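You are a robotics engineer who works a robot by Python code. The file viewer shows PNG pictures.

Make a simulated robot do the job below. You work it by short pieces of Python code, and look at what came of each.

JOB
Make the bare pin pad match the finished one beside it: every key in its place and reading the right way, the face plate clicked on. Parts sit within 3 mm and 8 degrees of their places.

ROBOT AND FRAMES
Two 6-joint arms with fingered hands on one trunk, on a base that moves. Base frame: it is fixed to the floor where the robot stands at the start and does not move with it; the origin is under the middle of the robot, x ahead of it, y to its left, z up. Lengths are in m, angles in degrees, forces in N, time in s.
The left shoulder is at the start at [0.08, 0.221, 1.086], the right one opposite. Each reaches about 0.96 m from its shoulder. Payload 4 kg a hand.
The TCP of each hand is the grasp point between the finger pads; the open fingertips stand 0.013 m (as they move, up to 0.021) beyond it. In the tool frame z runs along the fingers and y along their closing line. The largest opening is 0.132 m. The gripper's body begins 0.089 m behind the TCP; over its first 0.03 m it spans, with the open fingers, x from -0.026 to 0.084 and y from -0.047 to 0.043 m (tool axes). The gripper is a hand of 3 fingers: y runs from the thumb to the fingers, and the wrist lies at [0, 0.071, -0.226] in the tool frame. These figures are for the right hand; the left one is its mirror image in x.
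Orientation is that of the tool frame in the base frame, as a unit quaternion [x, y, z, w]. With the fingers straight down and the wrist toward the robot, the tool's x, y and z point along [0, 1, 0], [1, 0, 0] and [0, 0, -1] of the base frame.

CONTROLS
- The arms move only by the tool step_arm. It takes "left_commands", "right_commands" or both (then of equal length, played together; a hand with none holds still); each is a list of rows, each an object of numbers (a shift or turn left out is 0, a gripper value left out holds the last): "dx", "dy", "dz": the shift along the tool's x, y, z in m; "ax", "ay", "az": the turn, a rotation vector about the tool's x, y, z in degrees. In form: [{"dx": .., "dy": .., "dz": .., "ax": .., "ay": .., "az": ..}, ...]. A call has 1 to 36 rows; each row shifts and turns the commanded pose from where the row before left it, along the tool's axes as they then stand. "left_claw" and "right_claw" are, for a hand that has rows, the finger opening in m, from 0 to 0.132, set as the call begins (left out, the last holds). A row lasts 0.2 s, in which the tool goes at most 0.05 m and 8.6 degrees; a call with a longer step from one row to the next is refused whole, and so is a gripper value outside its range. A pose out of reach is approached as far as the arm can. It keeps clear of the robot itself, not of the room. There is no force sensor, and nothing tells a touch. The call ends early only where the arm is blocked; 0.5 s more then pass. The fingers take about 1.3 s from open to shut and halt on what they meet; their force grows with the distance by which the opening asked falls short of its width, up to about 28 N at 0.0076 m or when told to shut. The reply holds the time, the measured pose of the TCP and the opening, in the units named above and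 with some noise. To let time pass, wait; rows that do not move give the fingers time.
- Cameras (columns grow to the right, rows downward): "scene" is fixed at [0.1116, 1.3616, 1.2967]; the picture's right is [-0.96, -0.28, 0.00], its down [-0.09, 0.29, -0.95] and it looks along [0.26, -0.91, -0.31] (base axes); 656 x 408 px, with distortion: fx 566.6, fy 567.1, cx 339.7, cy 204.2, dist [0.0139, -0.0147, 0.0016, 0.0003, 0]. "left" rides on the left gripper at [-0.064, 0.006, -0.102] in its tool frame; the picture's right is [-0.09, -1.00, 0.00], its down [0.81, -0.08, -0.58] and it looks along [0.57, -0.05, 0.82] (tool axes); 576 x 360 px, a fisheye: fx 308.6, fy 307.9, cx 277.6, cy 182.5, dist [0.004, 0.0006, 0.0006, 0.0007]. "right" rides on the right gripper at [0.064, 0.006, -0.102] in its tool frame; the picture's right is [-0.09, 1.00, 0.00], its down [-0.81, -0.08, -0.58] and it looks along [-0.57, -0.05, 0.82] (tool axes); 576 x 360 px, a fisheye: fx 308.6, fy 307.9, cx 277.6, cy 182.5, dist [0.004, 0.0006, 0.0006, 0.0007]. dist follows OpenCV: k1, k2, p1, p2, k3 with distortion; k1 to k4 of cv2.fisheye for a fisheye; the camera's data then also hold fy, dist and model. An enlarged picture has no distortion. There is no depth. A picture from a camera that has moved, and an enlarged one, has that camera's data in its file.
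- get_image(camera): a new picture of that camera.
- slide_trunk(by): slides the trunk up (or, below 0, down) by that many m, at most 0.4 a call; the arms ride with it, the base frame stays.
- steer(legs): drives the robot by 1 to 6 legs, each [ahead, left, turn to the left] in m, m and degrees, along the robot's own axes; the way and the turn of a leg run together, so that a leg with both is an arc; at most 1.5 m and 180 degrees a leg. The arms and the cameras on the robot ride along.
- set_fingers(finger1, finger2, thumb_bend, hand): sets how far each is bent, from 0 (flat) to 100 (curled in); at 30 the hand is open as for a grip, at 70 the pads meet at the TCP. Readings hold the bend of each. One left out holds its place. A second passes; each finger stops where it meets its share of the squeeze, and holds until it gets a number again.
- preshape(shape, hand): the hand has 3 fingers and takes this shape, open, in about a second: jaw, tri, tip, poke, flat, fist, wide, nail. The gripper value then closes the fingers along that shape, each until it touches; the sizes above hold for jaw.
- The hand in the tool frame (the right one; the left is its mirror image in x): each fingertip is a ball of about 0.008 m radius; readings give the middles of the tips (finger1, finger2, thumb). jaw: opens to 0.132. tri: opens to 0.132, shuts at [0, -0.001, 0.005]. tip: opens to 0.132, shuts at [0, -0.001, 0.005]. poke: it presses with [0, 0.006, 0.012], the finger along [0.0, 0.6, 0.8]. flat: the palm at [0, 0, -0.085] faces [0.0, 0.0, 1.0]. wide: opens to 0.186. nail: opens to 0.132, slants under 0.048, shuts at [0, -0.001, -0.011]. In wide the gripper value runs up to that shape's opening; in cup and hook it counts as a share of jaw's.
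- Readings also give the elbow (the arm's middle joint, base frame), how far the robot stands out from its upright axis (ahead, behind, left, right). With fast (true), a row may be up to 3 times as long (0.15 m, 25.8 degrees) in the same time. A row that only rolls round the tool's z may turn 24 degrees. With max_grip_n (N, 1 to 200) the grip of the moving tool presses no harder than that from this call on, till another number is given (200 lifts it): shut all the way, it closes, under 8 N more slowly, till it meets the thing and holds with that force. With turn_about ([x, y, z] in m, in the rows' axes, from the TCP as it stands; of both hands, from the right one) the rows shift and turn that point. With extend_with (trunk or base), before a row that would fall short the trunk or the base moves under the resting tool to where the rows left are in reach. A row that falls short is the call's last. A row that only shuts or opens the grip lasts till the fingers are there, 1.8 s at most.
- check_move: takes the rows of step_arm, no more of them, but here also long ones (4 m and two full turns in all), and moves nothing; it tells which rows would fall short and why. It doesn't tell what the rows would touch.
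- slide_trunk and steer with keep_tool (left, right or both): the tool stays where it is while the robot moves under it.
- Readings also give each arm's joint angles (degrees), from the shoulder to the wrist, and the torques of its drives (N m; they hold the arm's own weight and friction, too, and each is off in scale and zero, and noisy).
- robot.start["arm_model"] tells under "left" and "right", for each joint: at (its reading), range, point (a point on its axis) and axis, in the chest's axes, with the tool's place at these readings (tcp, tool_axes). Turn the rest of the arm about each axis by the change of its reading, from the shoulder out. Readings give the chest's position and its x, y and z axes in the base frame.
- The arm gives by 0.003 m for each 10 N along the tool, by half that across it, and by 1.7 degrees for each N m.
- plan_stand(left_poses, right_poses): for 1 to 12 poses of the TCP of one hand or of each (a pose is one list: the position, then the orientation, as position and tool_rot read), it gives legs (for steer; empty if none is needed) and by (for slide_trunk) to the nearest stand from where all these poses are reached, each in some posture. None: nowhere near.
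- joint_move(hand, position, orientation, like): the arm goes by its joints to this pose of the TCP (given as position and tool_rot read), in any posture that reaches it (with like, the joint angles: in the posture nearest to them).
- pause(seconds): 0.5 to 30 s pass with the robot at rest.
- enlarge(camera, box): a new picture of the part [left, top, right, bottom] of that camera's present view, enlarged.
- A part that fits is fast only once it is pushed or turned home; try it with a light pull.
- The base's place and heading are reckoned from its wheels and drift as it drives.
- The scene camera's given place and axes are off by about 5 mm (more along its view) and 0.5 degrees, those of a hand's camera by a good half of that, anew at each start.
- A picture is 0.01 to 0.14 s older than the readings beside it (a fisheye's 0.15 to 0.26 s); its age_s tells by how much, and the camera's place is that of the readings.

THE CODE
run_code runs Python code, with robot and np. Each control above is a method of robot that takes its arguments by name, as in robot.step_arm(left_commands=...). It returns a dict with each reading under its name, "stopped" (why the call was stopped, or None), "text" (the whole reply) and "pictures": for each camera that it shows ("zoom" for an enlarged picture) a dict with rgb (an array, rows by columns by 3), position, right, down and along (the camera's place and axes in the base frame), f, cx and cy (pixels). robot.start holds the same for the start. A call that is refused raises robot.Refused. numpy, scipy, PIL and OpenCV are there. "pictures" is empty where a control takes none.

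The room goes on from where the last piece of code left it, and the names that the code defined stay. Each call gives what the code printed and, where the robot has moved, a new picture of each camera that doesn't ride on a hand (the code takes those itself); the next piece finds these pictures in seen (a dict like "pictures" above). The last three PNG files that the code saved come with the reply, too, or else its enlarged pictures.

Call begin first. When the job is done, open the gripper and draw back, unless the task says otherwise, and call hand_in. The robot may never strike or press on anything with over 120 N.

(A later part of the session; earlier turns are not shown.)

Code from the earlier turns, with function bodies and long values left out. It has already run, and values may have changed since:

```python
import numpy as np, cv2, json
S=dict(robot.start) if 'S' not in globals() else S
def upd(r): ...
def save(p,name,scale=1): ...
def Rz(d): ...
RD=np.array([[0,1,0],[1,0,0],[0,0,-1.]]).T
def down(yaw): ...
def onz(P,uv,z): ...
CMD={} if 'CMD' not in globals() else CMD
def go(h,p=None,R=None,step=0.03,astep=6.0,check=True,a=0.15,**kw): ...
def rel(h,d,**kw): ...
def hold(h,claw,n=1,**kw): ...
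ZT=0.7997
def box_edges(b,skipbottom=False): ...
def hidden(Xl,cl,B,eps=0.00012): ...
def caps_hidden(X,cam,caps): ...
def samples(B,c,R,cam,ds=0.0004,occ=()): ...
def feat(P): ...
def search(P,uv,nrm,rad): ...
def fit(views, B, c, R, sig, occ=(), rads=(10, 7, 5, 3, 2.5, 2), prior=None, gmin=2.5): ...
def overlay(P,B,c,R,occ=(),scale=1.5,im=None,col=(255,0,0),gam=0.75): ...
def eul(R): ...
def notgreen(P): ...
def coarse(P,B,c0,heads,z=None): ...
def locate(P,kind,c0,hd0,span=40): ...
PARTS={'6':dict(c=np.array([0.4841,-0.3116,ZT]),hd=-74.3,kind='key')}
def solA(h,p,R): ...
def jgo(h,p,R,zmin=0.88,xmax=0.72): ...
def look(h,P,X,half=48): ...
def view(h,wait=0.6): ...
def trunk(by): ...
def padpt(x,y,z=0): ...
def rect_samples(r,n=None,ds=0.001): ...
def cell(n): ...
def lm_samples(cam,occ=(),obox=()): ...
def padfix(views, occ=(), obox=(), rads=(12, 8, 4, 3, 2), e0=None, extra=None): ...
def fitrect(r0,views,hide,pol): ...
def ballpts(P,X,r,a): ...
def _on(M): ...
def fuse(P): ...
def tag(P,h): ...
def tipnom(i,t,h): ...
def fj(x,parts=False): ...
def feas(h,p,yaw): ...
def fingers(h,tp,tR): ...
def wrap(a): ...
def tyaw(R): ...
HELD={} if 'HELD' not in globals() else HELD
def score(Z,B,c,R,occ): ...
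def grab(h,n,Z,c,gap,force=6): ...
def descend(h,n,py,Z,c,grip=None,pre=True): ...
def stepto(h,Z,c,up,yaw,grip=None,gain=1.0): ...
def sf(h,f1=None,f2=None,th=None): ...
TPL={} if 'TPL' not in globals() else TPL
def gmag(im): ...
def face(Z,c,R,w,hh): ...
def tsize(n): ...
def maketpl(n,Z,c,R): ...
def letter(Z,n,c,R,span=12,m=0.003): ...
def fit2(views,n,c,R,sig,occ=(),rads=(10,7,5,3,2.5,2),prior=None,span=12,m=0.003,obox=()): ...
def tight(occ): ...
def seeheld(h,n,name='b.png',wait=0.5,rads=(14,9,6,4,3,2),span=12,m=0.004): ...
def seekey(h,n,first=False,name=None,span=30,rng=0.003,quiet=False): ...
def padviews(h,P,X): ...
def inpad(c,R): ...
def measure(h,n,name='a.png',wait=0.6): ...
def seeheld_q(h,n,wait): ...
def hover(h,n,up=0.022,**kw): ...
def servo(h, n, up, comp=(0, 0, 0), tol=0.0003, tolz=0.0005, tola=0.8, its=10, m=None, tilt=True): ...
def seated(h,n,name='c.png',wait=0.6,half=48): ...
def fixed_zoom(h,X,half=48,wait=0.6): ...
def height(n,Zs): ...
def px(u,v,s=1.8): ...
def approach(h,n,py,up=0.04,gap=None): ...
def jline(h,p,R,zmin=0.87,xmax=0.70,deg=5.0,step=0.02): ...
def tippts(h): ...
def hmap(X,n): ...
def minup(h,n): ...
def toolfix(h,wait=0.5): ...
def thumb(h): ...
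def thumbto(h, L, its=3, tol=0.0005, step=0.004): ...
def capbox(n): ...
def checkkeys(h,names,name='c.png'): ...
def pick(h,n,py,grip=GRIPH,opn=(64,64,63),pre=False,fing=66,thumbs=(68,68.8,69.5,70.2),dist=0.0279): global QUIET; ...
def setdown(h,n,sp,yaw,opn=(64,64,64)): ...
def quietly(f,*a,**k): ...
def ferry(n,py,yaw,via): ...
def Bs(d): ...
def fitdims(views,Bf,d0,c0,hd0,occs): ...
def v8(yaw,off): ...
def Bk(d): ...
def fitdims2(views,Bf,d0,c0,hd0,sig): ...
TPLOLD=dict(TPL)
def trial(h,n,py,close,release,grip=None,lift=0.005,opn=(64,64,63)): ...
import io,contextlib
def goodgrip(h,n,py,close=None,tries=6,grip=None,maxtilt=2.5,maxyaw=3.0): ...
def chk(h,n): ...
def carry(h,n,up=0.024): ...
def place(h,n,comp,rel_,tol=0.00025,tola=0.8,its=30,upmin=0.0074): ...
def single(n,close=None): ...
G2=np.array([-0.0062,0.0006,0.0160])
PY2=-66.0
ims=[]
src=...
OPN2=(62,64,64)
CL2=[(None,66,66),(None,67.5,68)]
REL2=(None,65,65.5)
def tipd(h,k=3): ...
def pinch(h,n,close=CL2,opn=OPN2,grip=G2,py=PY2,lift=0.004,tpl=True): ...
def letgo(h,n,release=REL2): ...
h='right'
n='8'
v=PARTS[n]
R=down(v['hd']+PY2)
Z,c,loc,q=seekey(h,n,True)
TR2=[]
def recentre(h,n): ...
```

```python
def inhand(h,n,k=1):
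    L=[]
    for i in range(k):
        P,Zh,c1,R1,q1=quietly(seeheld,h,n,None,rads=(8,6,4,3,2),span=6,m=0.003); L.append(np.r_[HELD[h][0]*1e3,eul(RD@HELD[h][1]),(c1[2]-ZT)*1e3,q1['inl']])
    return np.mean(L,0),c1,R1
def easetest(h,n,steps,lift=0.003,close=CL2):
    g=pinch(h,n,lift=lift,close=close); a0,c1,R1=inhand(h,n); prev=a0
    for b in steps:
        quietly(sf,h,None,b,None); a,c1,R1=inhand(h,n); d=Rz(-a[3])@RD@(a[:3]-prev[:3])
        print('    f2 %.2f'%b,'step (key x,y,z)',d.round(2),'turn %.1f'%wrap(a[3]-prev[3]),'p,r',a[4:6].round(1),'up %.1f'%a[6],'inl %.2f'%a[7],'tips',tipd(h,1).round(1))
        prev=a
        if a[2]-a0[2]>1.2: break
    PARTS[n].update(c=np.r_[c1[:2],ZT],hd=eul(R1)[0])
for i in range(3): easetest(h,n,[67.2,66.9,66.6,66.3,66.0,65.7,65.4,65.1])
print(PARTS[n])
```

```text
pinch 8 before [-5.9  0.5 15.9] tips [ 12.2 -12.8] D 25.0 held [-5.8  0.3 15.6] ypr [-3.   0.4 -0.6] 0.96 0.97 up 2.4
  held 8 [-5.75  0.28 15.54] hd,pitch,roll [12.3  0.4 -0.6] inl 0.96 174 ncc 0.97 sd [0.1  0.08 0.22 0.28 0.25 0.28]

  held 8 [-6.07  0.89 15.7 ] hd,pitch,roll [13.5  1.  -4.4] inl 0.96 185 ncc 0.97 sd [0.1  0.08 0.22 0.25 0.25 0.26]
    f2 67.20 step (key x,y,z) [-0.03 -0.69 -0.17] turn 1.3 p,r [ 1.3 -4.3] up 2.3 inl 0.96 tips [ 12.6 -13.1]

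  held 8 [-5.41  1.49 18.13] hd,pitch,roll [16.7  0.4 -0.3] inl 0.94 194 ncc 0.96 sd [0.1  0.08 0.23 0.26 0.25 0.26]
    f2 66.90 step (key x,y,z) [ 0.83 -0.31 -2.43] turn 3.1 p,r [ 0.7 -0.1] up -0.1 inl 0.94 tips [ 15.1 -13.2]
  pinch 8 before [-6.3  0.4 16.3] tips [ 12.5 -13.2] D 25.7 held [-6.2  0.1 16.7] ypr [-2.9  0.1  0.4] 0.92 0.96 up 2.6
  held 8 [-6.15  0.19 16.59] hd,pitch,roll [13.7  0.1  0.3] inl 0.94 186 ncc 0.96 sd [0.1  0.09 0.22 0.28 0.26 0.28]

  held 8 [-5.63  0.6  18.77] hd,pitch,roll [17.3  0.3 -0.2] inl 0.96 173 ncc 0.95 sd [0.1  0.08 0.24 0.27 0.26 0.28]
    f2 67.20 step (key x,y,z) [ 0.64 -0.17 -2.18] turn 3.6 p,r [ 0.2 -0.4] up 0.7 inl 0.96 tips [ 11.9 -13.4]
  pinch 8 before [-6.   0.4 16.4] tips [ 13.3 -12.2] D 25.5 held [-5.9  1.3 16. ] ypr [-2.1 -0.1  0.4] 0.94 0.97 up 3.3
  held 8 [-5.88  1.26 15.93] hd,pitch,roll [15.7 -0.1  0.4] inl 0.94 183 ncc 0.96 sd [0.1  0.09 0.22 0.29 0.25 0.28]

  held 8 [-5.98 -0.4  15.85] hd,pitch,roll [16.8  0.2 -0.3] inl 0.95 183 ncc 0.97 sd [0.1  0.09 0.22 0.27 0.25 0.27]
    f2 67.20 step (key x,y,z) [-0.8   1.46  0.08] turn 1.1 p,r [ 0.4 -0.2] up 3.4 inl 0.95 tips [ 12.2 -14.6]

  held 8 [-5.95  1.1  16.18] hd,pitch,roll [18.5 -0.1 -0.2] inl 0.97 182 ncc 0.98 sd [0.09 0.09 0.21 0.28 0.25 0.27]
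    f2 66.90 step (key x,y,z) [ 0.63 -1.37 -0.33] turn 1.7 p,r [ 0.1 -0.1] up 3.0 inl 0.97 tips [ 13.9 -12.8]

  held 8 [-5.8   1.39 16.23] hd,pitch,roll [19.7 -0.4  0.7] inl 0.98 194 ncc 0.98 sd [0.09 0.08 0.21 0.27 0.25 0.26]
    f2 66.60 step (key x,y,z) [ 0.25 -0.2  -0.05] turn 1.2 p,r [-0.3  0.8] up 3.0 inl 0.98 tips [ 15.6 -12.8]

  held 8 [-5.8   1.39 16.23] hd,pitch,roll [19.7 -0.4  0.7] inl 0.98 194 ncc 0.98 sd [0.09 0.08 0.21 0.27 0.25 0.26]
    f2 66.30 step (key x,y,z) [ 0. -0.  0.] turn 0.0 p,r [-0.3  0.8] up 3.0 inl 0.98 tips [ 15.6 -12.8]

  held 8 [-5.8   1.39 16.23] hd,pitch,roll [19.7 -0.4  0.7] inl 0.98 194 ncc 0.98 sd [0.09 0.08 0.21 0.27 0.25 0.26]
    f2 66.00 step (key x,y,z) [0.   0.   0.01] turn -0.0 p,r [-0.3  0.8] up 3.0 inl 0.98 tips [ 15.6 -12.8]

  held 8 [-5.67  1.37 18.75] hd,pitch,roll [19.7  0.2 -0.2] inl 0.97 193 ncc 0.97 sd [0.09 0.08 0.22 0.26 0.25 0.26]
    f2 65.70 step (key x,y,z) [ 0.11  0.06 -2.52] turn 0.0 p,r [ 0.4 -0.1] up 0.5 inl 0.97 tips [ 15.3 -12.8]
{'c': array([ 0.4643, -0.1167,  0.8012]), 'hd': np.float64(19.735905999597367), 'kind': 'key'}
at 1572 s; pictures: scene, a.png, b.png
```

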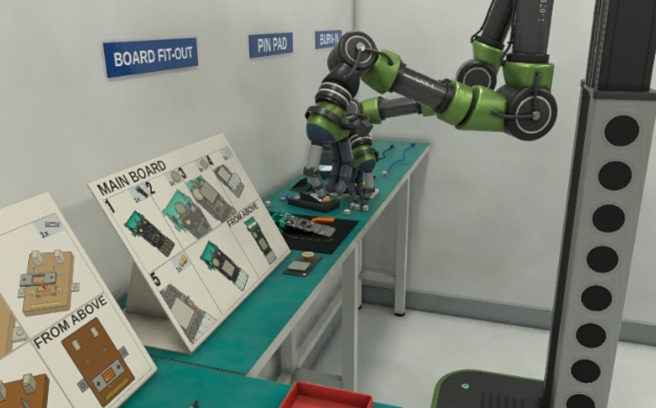

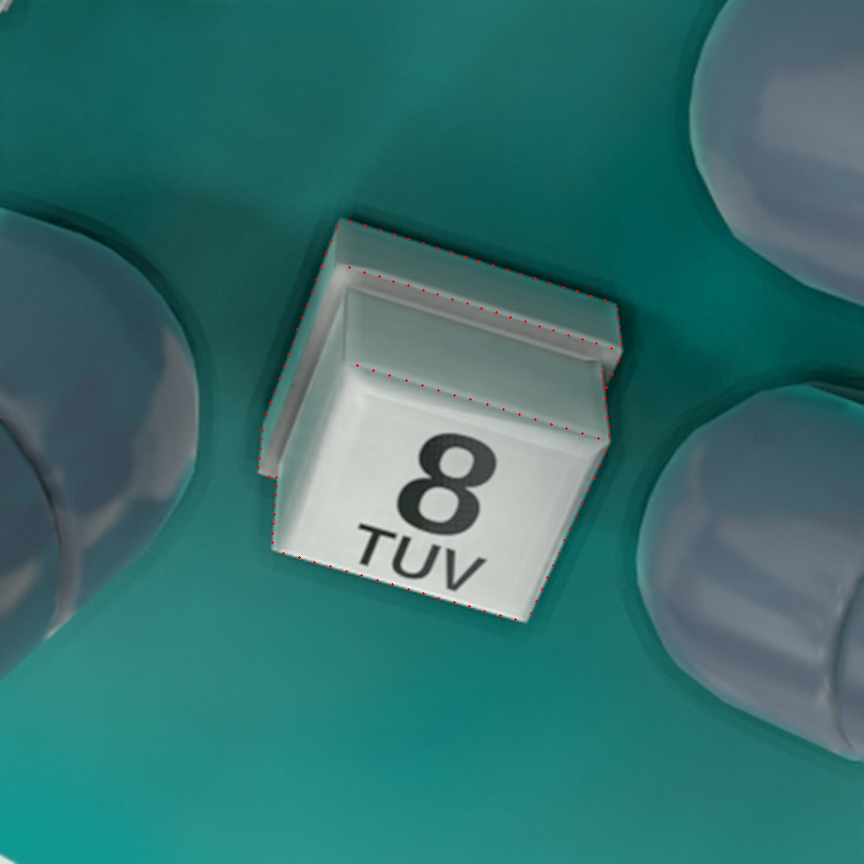

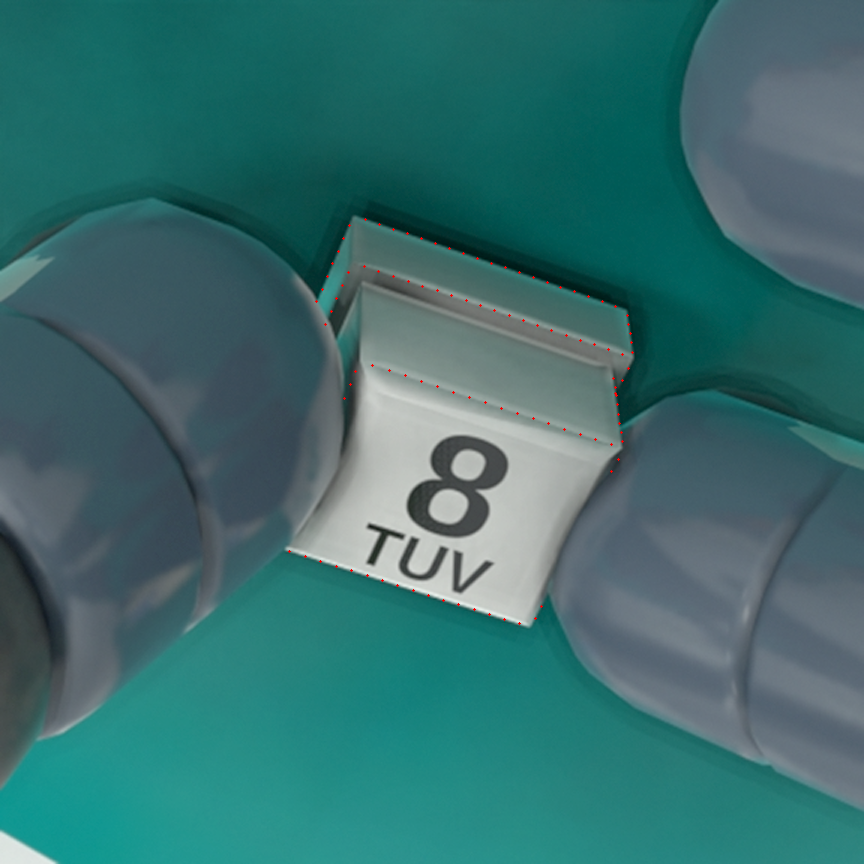

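```python
CL2L=[(None,66,66),(None,67.0,67.4)]; RELF=(None,65.0,None)
def wiggle(h,n,turn=-4):
    p0,R0=CMD[h]; a0=inhand(h,n)[0]
    go(h,p0+[0,0,0.004],step=0.002,a=0); go(h,p0+[0.0,-0.012,0.004],Rz(-8)@R0,step=0.004,astep=3,a=0); 
    R1=Rz(turn)@R0; cl=HELD[h][0]; c=p0+R0@cl; c[:2]=[0.4625,-0.120]
    go(h,c-R1@cl+[0,0,0.003],R1,step=0.004,astep=3,a=0); rel(h,[0,0,-0.003],step=0.002); a=inhand(h,n)[0]
    print('    carried: change',(a-a0)[:6].round(2),'up %.1f'%a[6])
def inhand(h,n,k=1):
    L=[]
    for i in range(k):
        with contextlib.redirect_stdout(io.StringIO()): P,Zh,c1,R1,q1=seeheld(h,n,None,rads=(8,6,4,3,2),span=6,m=0.003)
        L.append(np.r_[HELD[h][0]*1e3,eul(RD@HELD[h][1]),(c1[2]-ZT)*1e3,q1['inl']])
    return np.mean(L,0),c1,R1
for i in range(5):
    g=pinch(h,n,lift=0.003,close=CL2L); wiggle(h,n); k=letgo(h,n,RELF); TR2.append((g,k,'light'))
print(PARTS[n])
```

```text
pinch 8 before [-6.1  0.4 15.7] tips [ 12.9 -14.3] D 27.2 held [-5.9 -0.1 15.6] ypr [-1.  -0.   0.2] 0.98 0.98 up 4.5
    carried: change [ 0.   -0.    0.    0.02  0.01  0.03] up 3.3
    let go: drop 3.2 moved (key x,y) [ 0.13 -0.31] turn 1.0 pitch,roll [-0.2  0.3] 0.98
  pinch 8 before [-6.5  0.4 16. ] tips [ 13.5 -13.8] D 27.3 held [-6.2 -0.2 16. ] ypr [-0.9 -0.2  0.1] 0.98 0.98 up 2.9
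    carried: change [ 0.01 -0.    0.01  0.01 -0.09  0.06] up 2.7
    let go: drop 3.0 moved (key x,y) [ 0.39 -0.28] turn 1.1 pitch,roll [-0.4  0. ] 0.98
  pinch 8 before [-6.3  0.6 16.3] tips [ 13.3 -13.8] D 27.1 held [-6.  -0.2 16.4] ypr [-1.  -0.1 -0.2] 0.98 0.98 up 2.6
    carried: change [ 0.01 -0.01  0.01 -0.   -0.03  0.08] up 1.3
    let go: drop 2.0 moved (key x,y) [ 0.18 -0.17] turn 0.8 pitch,roll [ 0.2 -0.4] 0.92
  pinch 8 before [-6.5  0.8 16. ] tips [ 12.9 -13.6] D 26.5 held [-6.2 -0.3 16. ] ypr [-1.  -0.4 -0.1] 0.99 0.99 up 2.4
    carried: change [ 0.01 -0.    0.04  0.04 -0.16  0.09] up 2.7
    let go: drop 2.3 moved (key x,y) [ 0.23 -0.17] turn 0.7 pitch,roll [-0.8  0.2] 0.96
  pinch 8 before [-6.3  1.1 15.9] tips [ 12.7 -14.1] D 26.8 held [-5.9 -0.1 15.8] ypr [-1.1  0.  -0.1] 0.98 0.98 up 4.1
    carried: change [-0.01 -0.01  0.04  0.   -0.04  0.07] up 4.6
    let go: drop 4.4 moved (key x,y) [ 0.19 -0.25] turn 1.1 pitch,roll [0.2 0.2] 0.97
{'c': array([ 0.4635, -0.1203,  0.8012]), 'hd': np.float64(-1.10652402156898), 'kind': 'key'}
at 1651 s; pictures: scene, a.png, b.png, c.png
```

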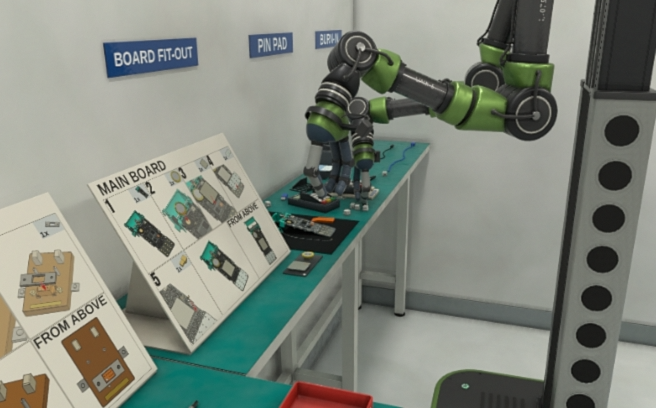

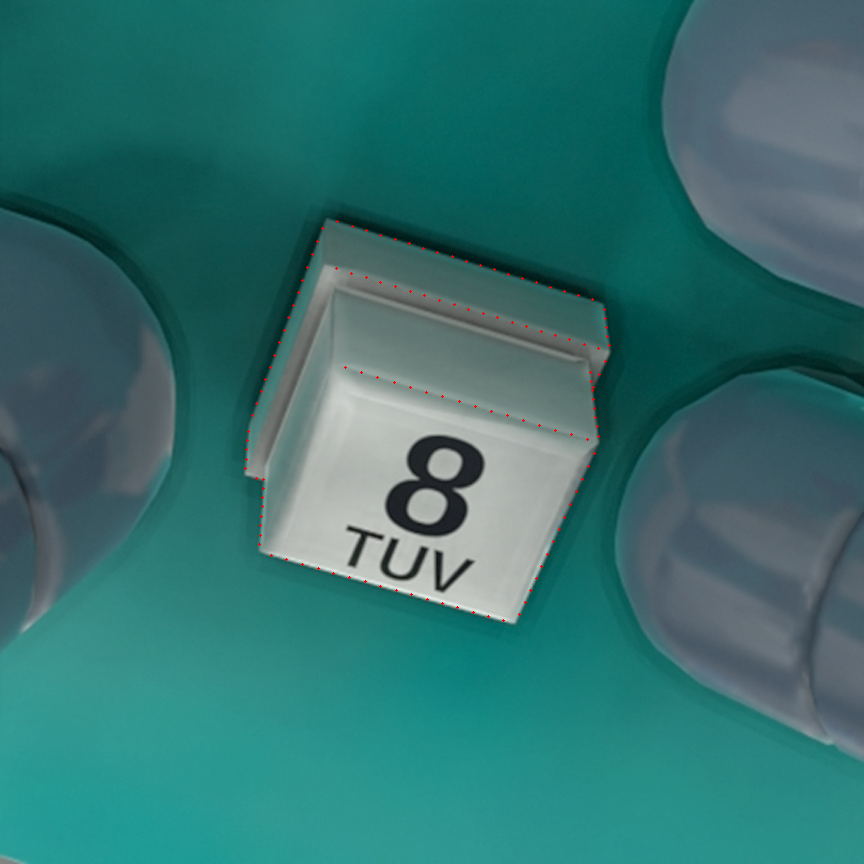

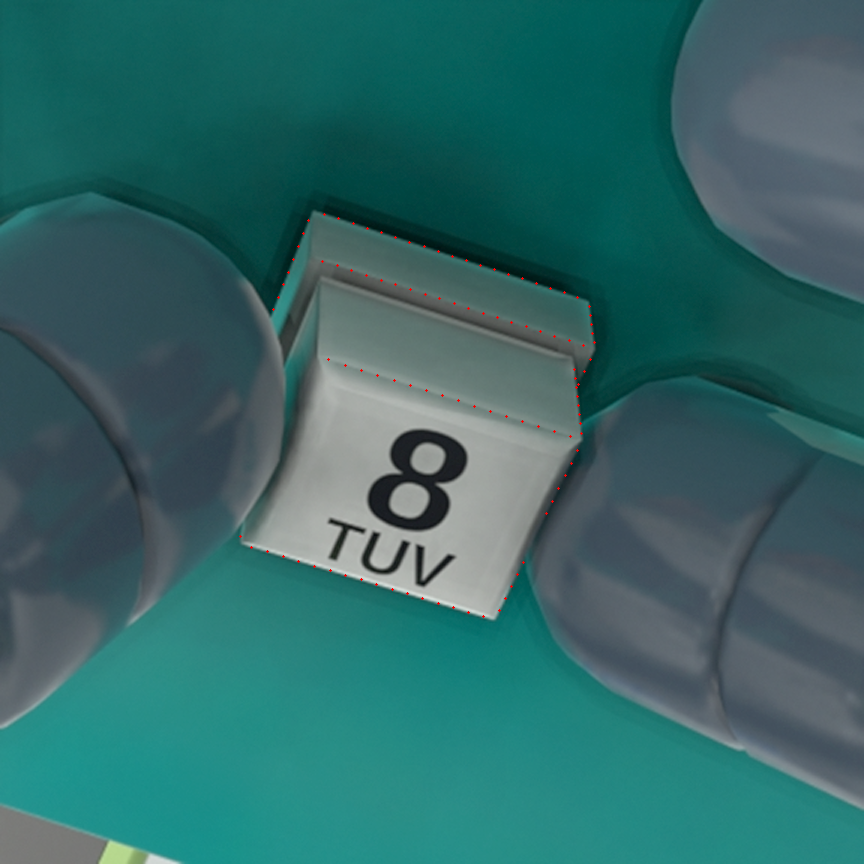

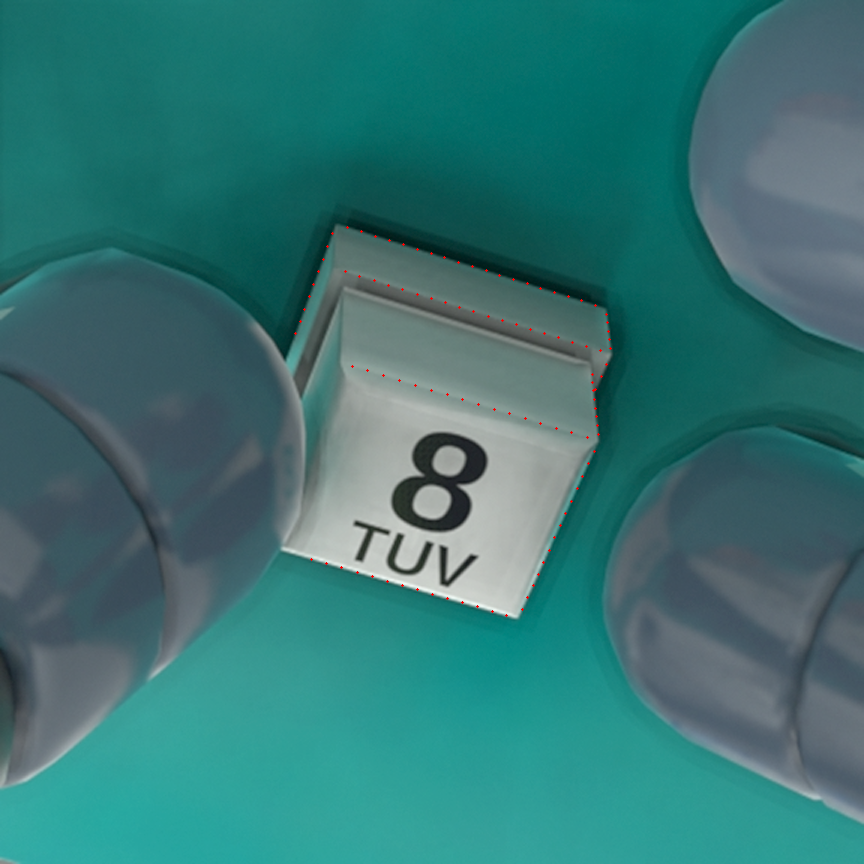

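```python
src='''
CL2L=[(None,66,66),(None,67.0,67.4)]; RELF=(None,65.0,None); COMP2=(-0.00010,-0.00031,-0.95)
def above(h,n,up=0.03,py=PY2,grip=G2):
    v=PARTS[n]; R=down(v['hd']+py); p=v['c']-R@grip+[0,0,up]
    if CMD[h][0][2]<p[2]-0.002: go(h,np.r_[CMD[h][0][:2],p[2]],step=0.008)
    z=max(CMD[h][0][2],p[2]); go(h,np.r_[p[:2],z],R,step=0.02); 
    if z>p[2]+0.002: go(h,p,R,step=0.015)
def approach2(h,n,py=PY2,grip=G2):
    v=PARTS[n]; Z,c,loc,q=seekey(h,n,True,'a.png'); assert q['inl']>0.55
    stepto(h,Z,c,0.015,v['hd']+py,grip); Z,c,loc,q=seekey(h,n,False,'a.png'); assert q['inl']>0.55
    stepto(h,Z,c,0.005,v['hd']+py,grip); Z,c,loc,q=seekey(h,n,False,'a.png'); assert q['inl']>0.55
def goodpinch(h,n,tries=5,opn=OPN2):
    for t in range(tries):
        g=pinch(h,n,close=CL2L,opn=opn,lift=0.003); a=g['a']
        if -1.8<a[0]<-0.5 and np.abs(a[1:]).max()<1.3 and abs(g['l1'][2]-g['l0'][2])<0.0008 and g['q']['inl']>0.75: return g
        PARTS[n].update(c=np.r_[g['c'][:2],ZT],hd=eul(g['R'])[0]); rel(h,[0,0,-0.0015],step=0.002); sf(h,*RELF)
    raise RuntimeError('no good pinch')
'''
open('lib17.py','w').write(src); exec(src)
sf(h,*OPN2)
for k in ('1','8'): TPLOLD[k+'b']=TPL[k]
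above(h,'3',0.03)
for k in ('1','2','3','4'):
    Z,c,loc,q=seekey(h,k,False,'a.png' if k=='3' else ('b.png' if k=='1' else None))
P=view(h,0.5); save(P,'c.png',1.6)
```

```text
sf 62 64 64 -> [62.0, 64.0, 65.0] [21.5, 18.1, -19.6] 0.0266 
  1 at [ 0.474  -0.0784  0.8013] hd 6.6 in tool [-17.54 -11.91  47.55] rel yaw -73.5 inl 0.75 224
  2 at [ 0.4502 -0.0766  0.8014] hd -1.8 in tool [-38.66 -23.    47.58] rel yaw -65.1 inl 0.94 128
  3 at [ 0.4887 -0.0849  0.8015] hd -0.8 in tool [-6.43 -0.2  47.31] rel yaw -66.1 inl 0.87 228
  4 at [ 0.49   -0.0281  0.8014] hd -31.8 in tool [ 17.05 -51.98  47.46] rel yaw -35.1 inl 0.62 273
at 1657 s; pictures: scene, b.png, a.png, c.png
```

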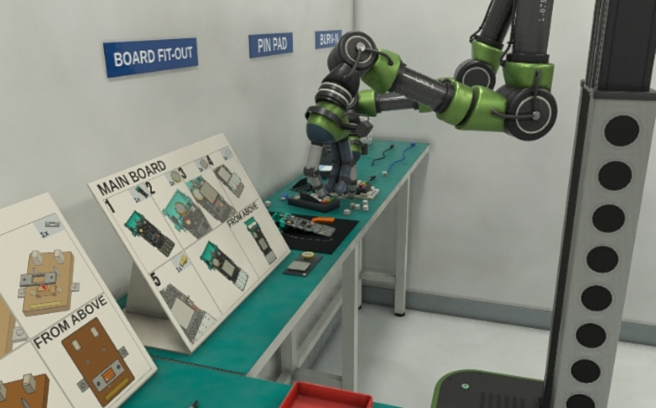

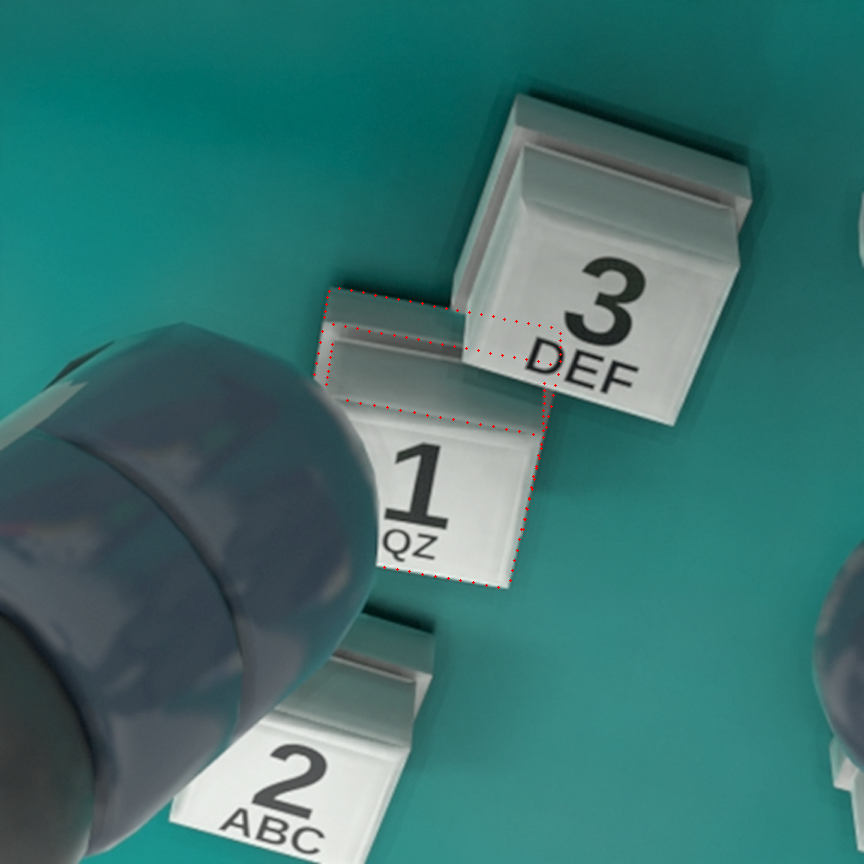

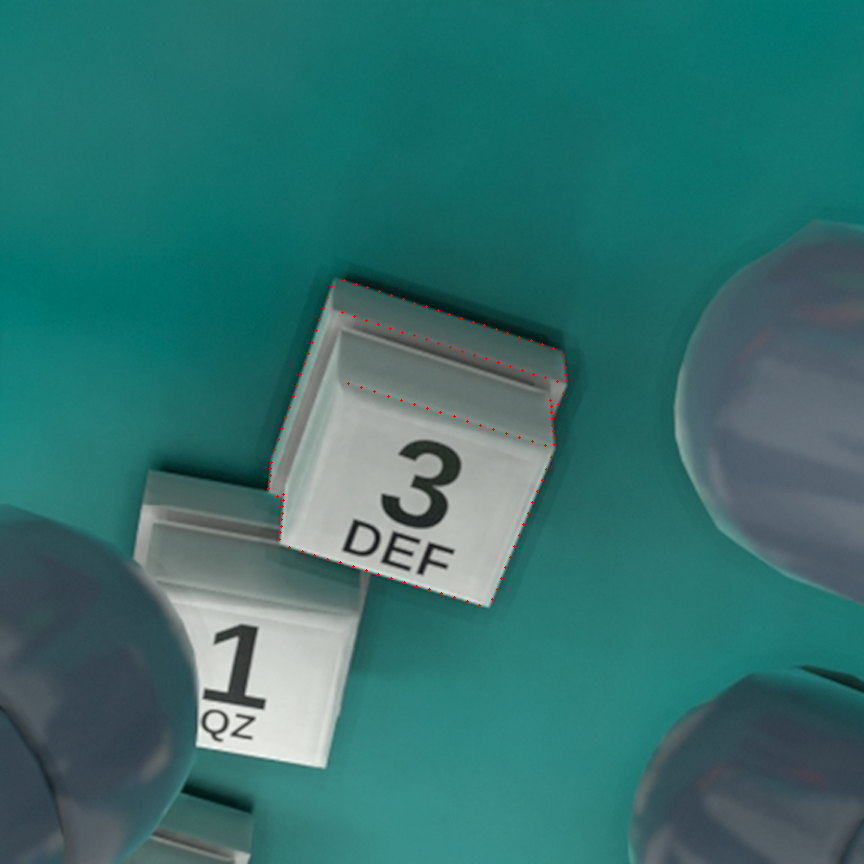

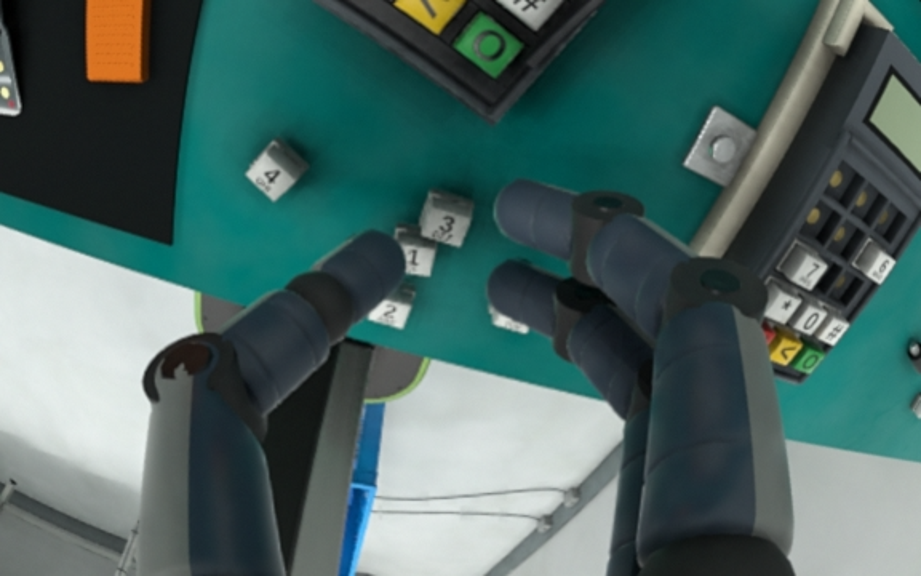

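```python
cn=onz(P,(495/1.6,122/1.6),ZT)[0]; cn2=onz(P,(495/1.6,122/1.6),ZT+0.02)[0]; print(cn,cn2)
v=PARTS['3']; R=down(v['hd']+PY2); f1=v['c']+R@(np.array([0.012,0.0215,0.005])-G2); print('finger1',f1,np.linalg.norm((f1-cn)[:2]),np.linalg.norm((f1-cn2)[:2]))
assert min(np.linalg.norm((f1-cn)[:2]),np.linalg.norm((f1-cn2)[:2]))>0.013
approach2(h,'3'); g=goodpinch(h,'3')
```

```text
[ 0.5225 -0.0895  0.8012] [ 0.5271 -0.0859  0.8212]
finger1 [ 0.5137 -0.0969  0.8122] 0.011550435684262284 0.017329177720558076
Traceback (most recent call last):
  File "code111", line 3, in <module>
    assert min(np.linalg.norm((f1-cn)[:2]),np.linalg.norm((f1-cn2)[:2]))>0.013
           ^^^^^^^^^^^^^^^^^^^^^^^^^^^^^^^^^^^^^^^^^^^^^^^^^^^^^^^^^^^^^^^^^^^
AssertionError
at 1657 s; pictures: none, as the robot has not moved
```

```python
OPN2=(56,64,64); sf(h,*OPN2); upd(robot.pause(seconds=0.5))
approach2(h,'3'); g=goodpinch(h,'3',opn=OPN2)
```

```text
sf 56 64 64 -> [57.0, 64.0, 65.0] [30.1, 18.1, -19.6] 0.0351 
  3 at [ 0.4887 -0.0849  0.8015] hd -0.8 in tool [-6.47 -0.22 47.39] rel yaw -66.1 inl 0.93 228
  3 at [ 0.4897 -0.0862  0.8012] hd -0.7 in tool [-5.46  0.22 29.67] rel yaw -66.1 inl 0.92 228
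  3 at [ 0.4895 -0.0854  0.8017] hd -0.8 in tool [-5.76  0.36 21.46] rel yaw -65.6 inl 0.93 227
  pinch 3 before [-6.5  0.9 16.5] tips [ 12.8 -14.4] D 27.2 held [-6.2 -0.1 16.4] ypr [-1.1 -0.4  0.1] 0.92 0.98 up 3.5
at 1672 s; pictures: scene, a.png, b.png
```

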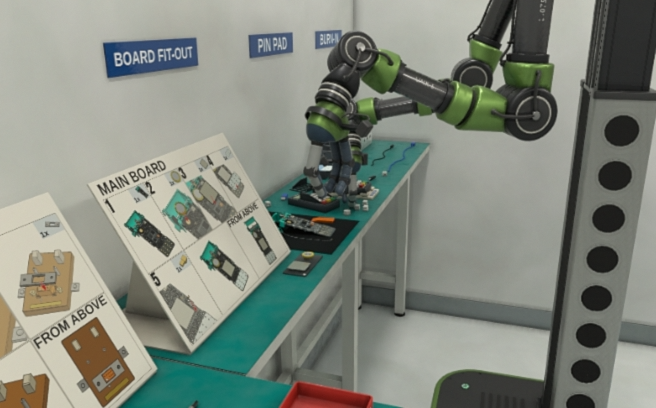

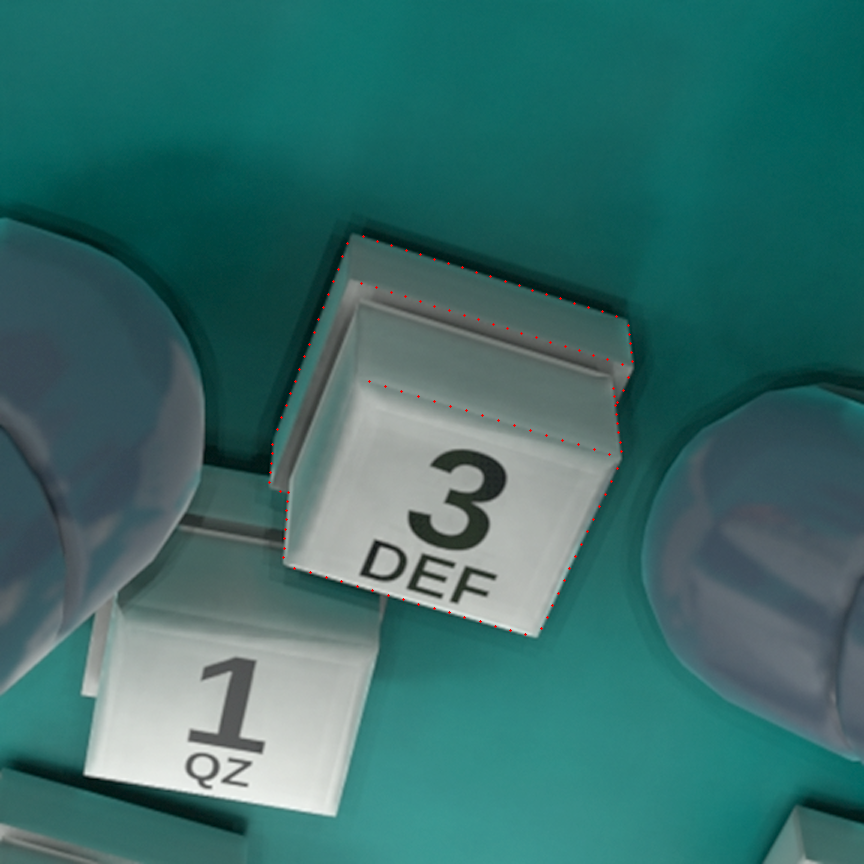

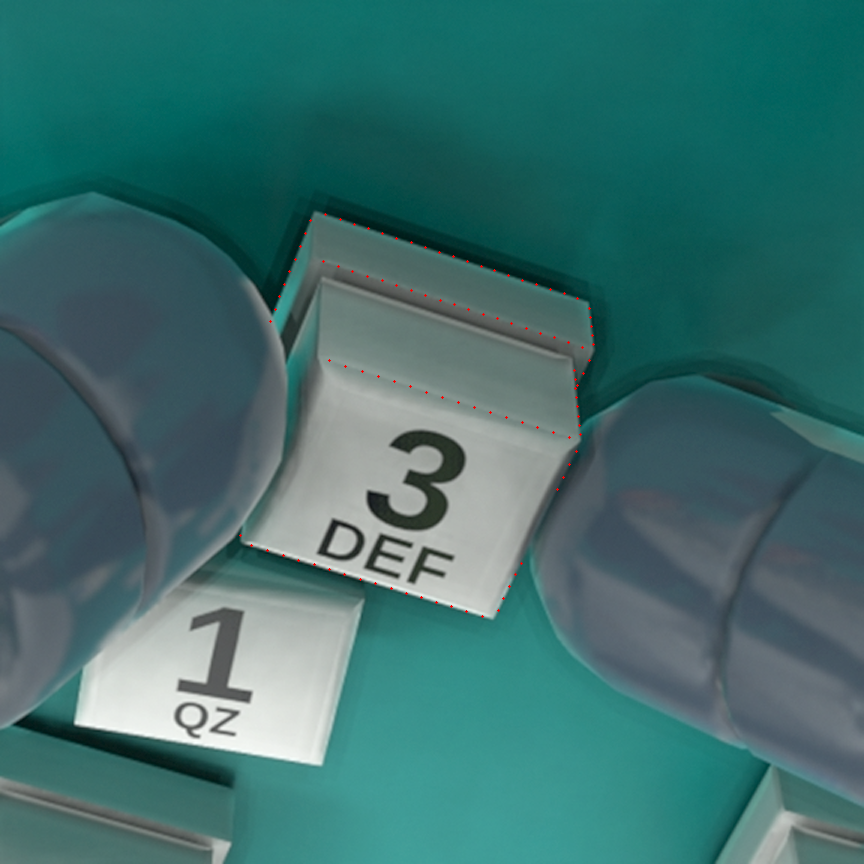

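```python
n='3'
rel(h,[0,0,0.014],step=0.003); chk(h,n)
carry(h,n); chk(h,n)
m=measure(h,n); print(minup(h,n))
```

```text
held 3 [-6.3  -0.17 16.66] hd,pitch,roll [-1.8 -0.4  0.2] inl 0.97 183 ncc 0.98 sd [0.11 0.06 0.22 0.25 0.29 0.27]
  held 3 [-6.11 -0.12 16.55] hd,pitch,roll [-0.9 -0.5 -0.3] inl 0.97 184 ncc 0.98 sd [0.12 0.06 0.22 0.26 0.3  0.28]
  3 off cell [ 0.85  0.48 25.12] ypr [ 0.4 -0.5 -0.2] | key [-6.1 -0.1 16.5] 0.97 0.98 | pad 0.97 409 [0.05 0.08 0.12] [-0.3  0.6 -0.2]
0.005862736648592272
at 1681 s; pictures: scene, b.png, a.png
```

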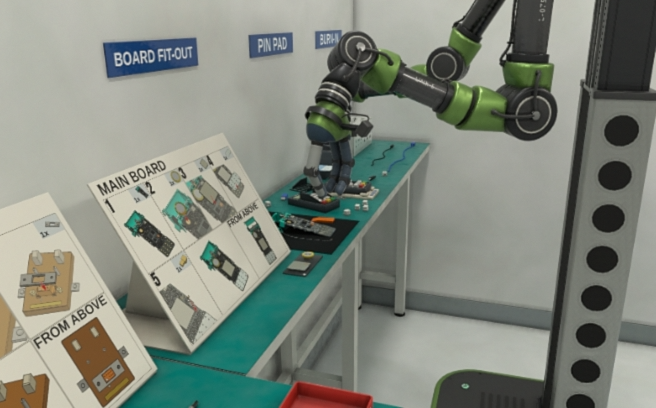

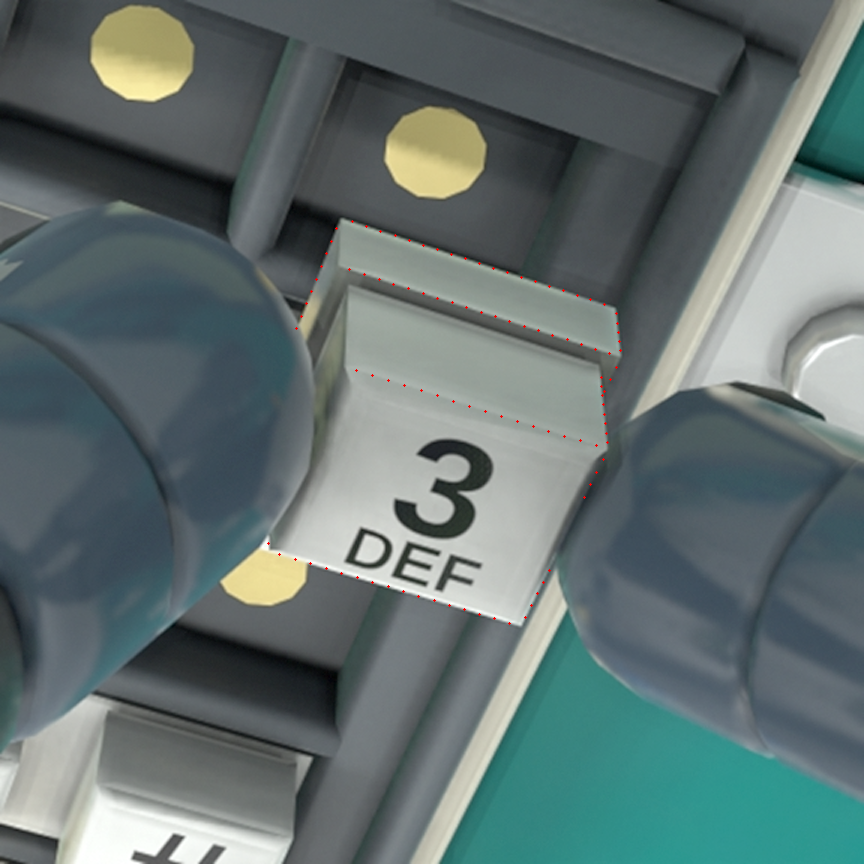

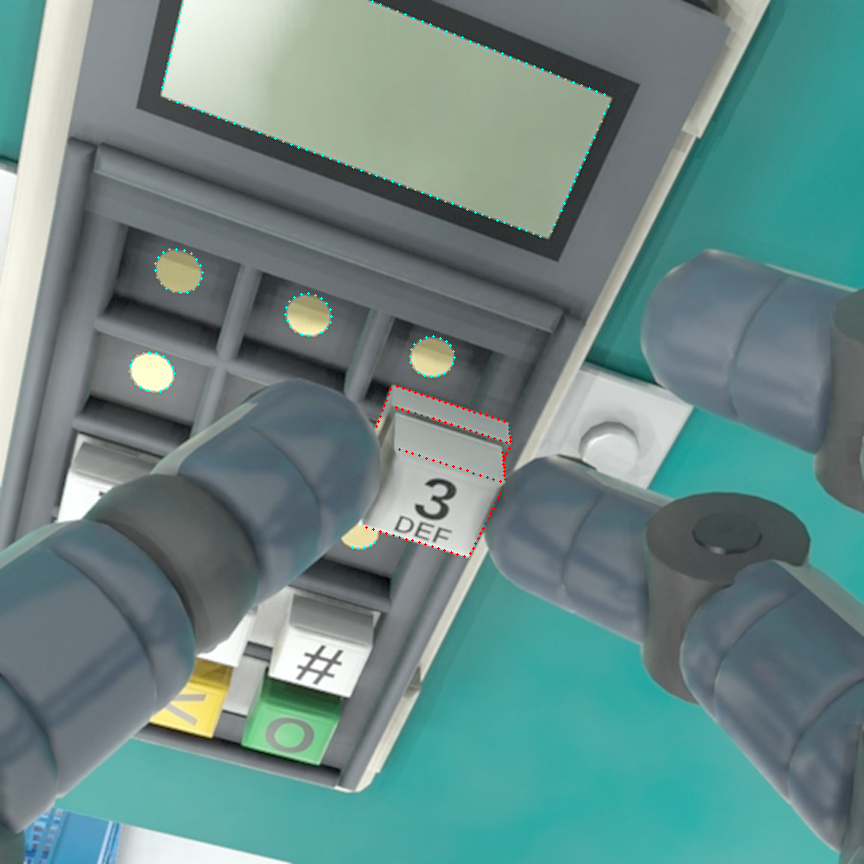

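```python
Z=place(h,n,COMP2,RELF,tol=0.0002,tola=0.6,its=40)
```

```text
3 off cell [-1.23 -0.2  14.44] ypr [-0.9 -0.  -0.1] | key [-6.1 -0.1 16.6] 0.9 0.97 | pad 0.91 404 [0.04 0.06 0.1 ] [1.  0.7 0.1]
  3 off cell [-0.2  -0.08 14.61] ypr [-0.5  0.  -0.3] | key [-6.1 -0.1 16.6] 0.97 0.97 | pad 0.9 402 [0.04 0.06 0.1 ] [0.2 0.6 0.1]
  3 off cell [-0.4   0.26  6.66] ypr [-1.6 -0.2 -4.6] | key [-6.4  0.2 16. ] 0.94 0.98 | pad 0.9 349 [0.04 0.05 0.1 ] [-0.6  0.9  0.5]
  3 off cell [ 0.71 -0.9   7.93] ypr [ 0.1 -0.1 -2. ] | key [-6.3  0.5 15.9] 0.92 0.98 | pad 0.89 361 [0.04 0.05 0.1 ] [-0.1  0.5  0.3]
  3 off cell [-1.02  2.03  6.91] ypr [-2.3  0.1  3.7] | key [-6.2 -1.2 16.7] 0.91 0.97 | pad 0.89 377 [0.04 0.05 0.1 ] [ 0.6  0.  -0.3]
  3 off cell [-3.42  1.33  6.92] ypr [-7.3  2.2 -4.2] | key [-7.9 -2.8 16.6] 0.29 0.14 | pad 0.83 379 [0.04 0.05 0.1 ] [0.8 0.1 0.2]
Traceback (most recent call last):
  File "code114", line 1, in <module>
    Z=place(h,n,COMP2,RELF,tol=0.0002,tola=0.6,its=40)
AssertionError
at 1692 s; pictures: scene, b.png, a.png
```

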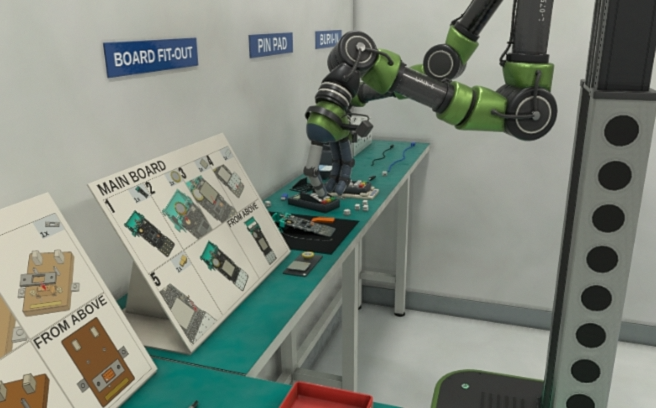

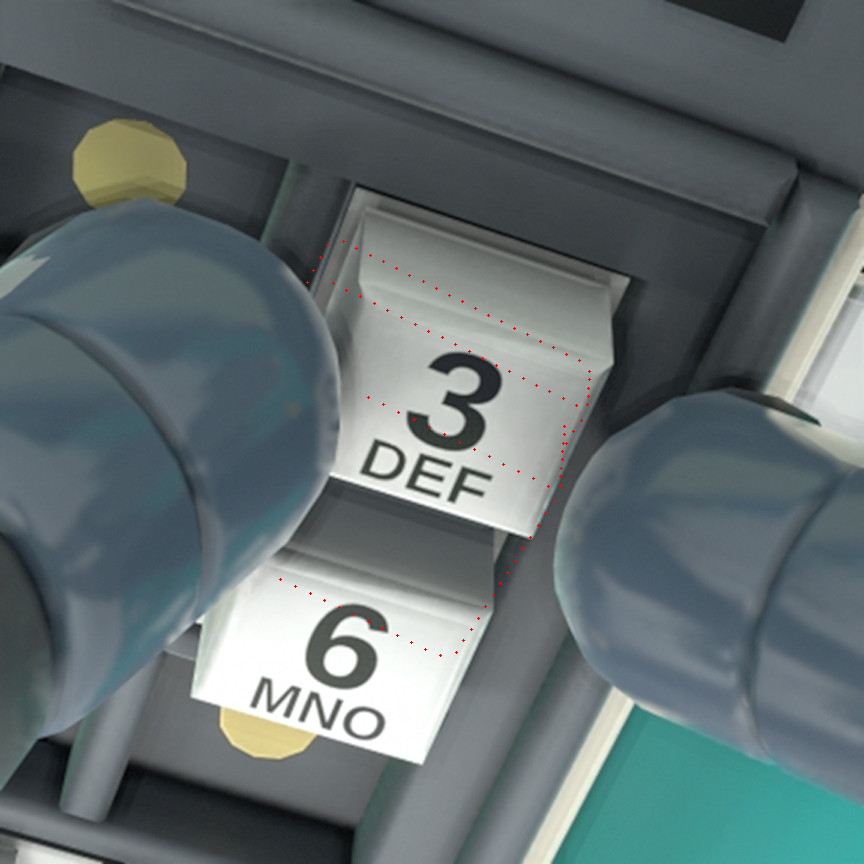

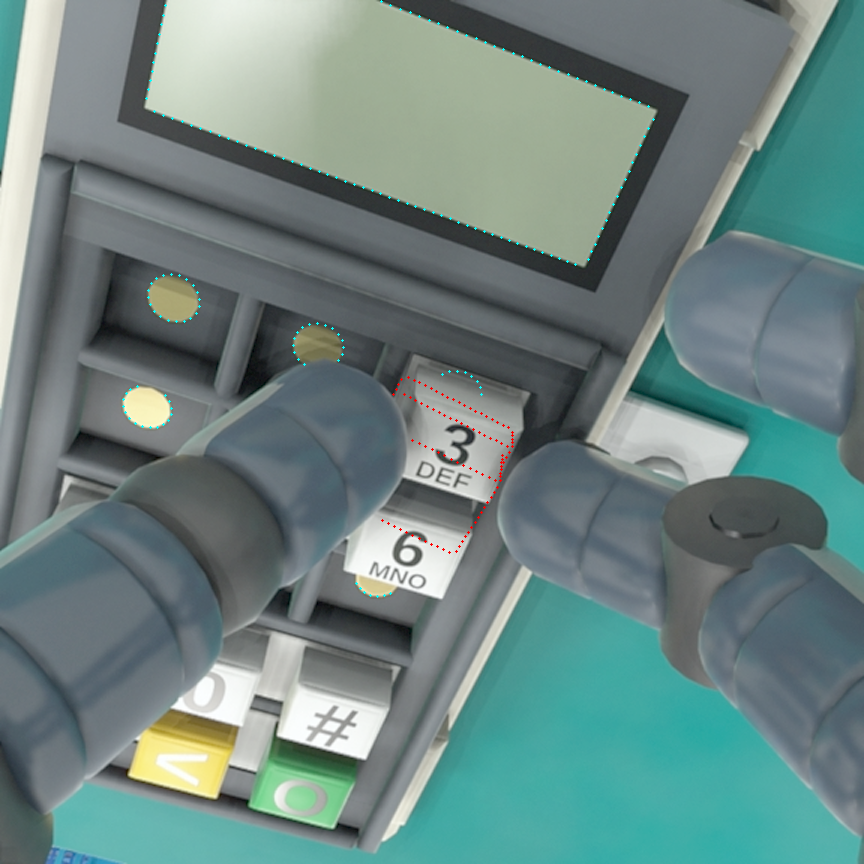

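```python
rel(h,[0,0,0.012],step=0.004); sf(h,*OPN2)
Z=seated(h,'3'); checkkeys(h,['3','6'],'a.png')
```

```text
sf 56 64 64 -> [56.0, 64.0, 64.0] [30.4, 18.1, -18.2] 0.0361 
  3 top face as if seated: off [-0.29 -0.  ] yaw 0.2 ncc 0.99 | pad 0.92 406
  3 off [-0.3 -0. ] yaw 0.2 ncc 0.99
Traceback (most recent call last):
  File "code115", line 2, in <module>
    Z=seated(h,'3'); checkkeys(h,['3','6'],'a.png')
                     ~~~~~~~~~^^^^^^^^^^^^^^^^^^^^^
KeyError: '6'
at 1696 s; pictures: scene, c.png
```

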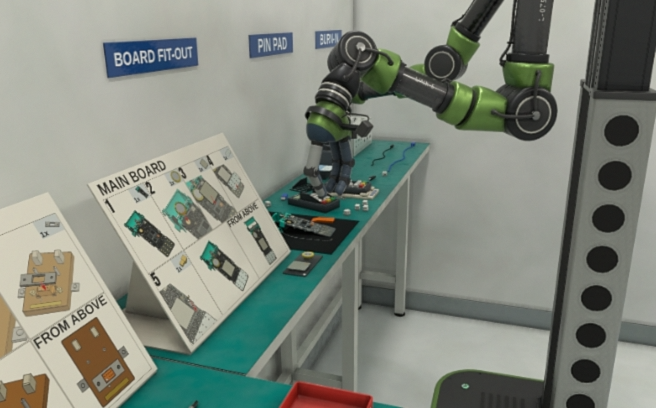

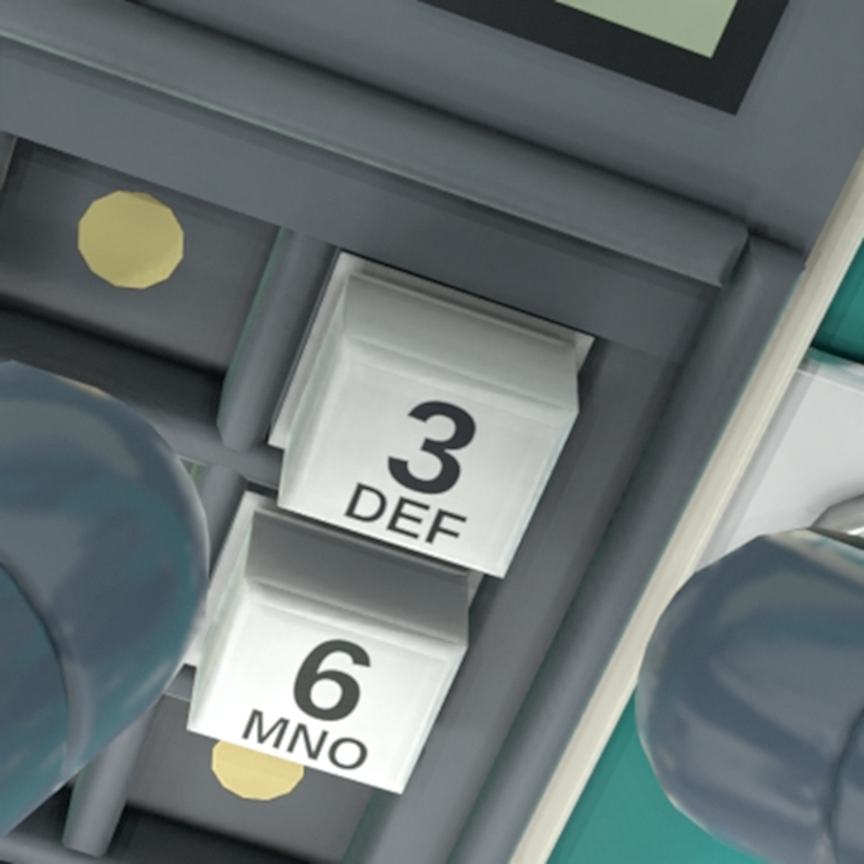

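```python
src='''
def place(h,n,comp=COMP2,rel_=RELF,tol=0.0002,tola=0.6,its=45,upmin=0.0095,margin=0.0026):
    b=io.StringIO()
    try:
        with contextlib.redirect_stdout(b):
            p,R=hover(h,n,0.022); go(h,p,R,step=0.01,astep=3); m=measure(h,n); k0=HELD[h][0]
            mu=minup(h,n); up=max(mu+margin,upmin)
            m,ok=servo(h,n,max(up+0.004,0.0155),comp,tol=0.0009,tolz=0.0012,tola=1.0,m=m)
            m,ok=servo(h,n,up+0.0015,comp,tol=0.0007,tolz=0.0012,tola=1.0,m=m)
            m,ok=servo(h,n,up,comp,tol=tol,tolz=0.0011,its=its,m=m,tola=tola)
    except Exception: print('\\n'.join(b.getvalue().splitlines()[-8:])); raise
    L=b.getvalue().splitlines(); print('  tips touch at %.1f, release at %.1f;'%(mu*1e3,up*1e3),len(L),'looks'); print('\\n'.join(L[-2:]))
    if not ok: print('not converged'); return None
    if np.abs(HELD[h][0]-k0).max()>0.0006: print('key has shifted in the grip'); return None
    sf(h,*rel_); return seated(h,n)
def fetch(h,n):
    sf(h,*OPN2); go(h,np.r_[CMD[h][0][:2],max(0.868,CMD[h][0][2])],step=0.008); above(h,n,0.03); approach2(h,n); return goodpinch(h,n,opn=OPN2)
def bring(h,n):
    rel(h,[0,0,0.014],step=0.003); chk(h,n); carry(h,n); chk(h,n)
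'''
open('lib18.py','w').write(src); exec(src)
n='1'; g=fetch(h,n)
```

```text
sf 56 64 64 -> [56.0, 64.0, 64.0] [30.4, 18.1, -19.2] 0.036 
  1 at [ 0.4751 -0.079   0.8012] hd 6.7 in tool [-6.51  1.49 47.72] rel yaw -66.1 inl 0.73 227
  1 at [ 0.4746 -0.0789  0.8013] hd 6.6 in tool [-6.23 -0.01 31.46] rel yaw -66.1 inl 0.96 228
  1 at [ 0.4747 -0.0788  0.8016] hd 6.5 in tool [-6.47  1.44 19.65] rel yaw -65.6 inl 0.98 227
  pinch 1 before [-6.1 -0.1 15.8] tips [ 12.7 -13.9] D 26.6 held [-5.9 -0.1 15.6] ypr [-0.5 -0.2  0.5] 0.98 0.98 up 3.1
at 1712 s; pictures: scene, a.png, b.png
```

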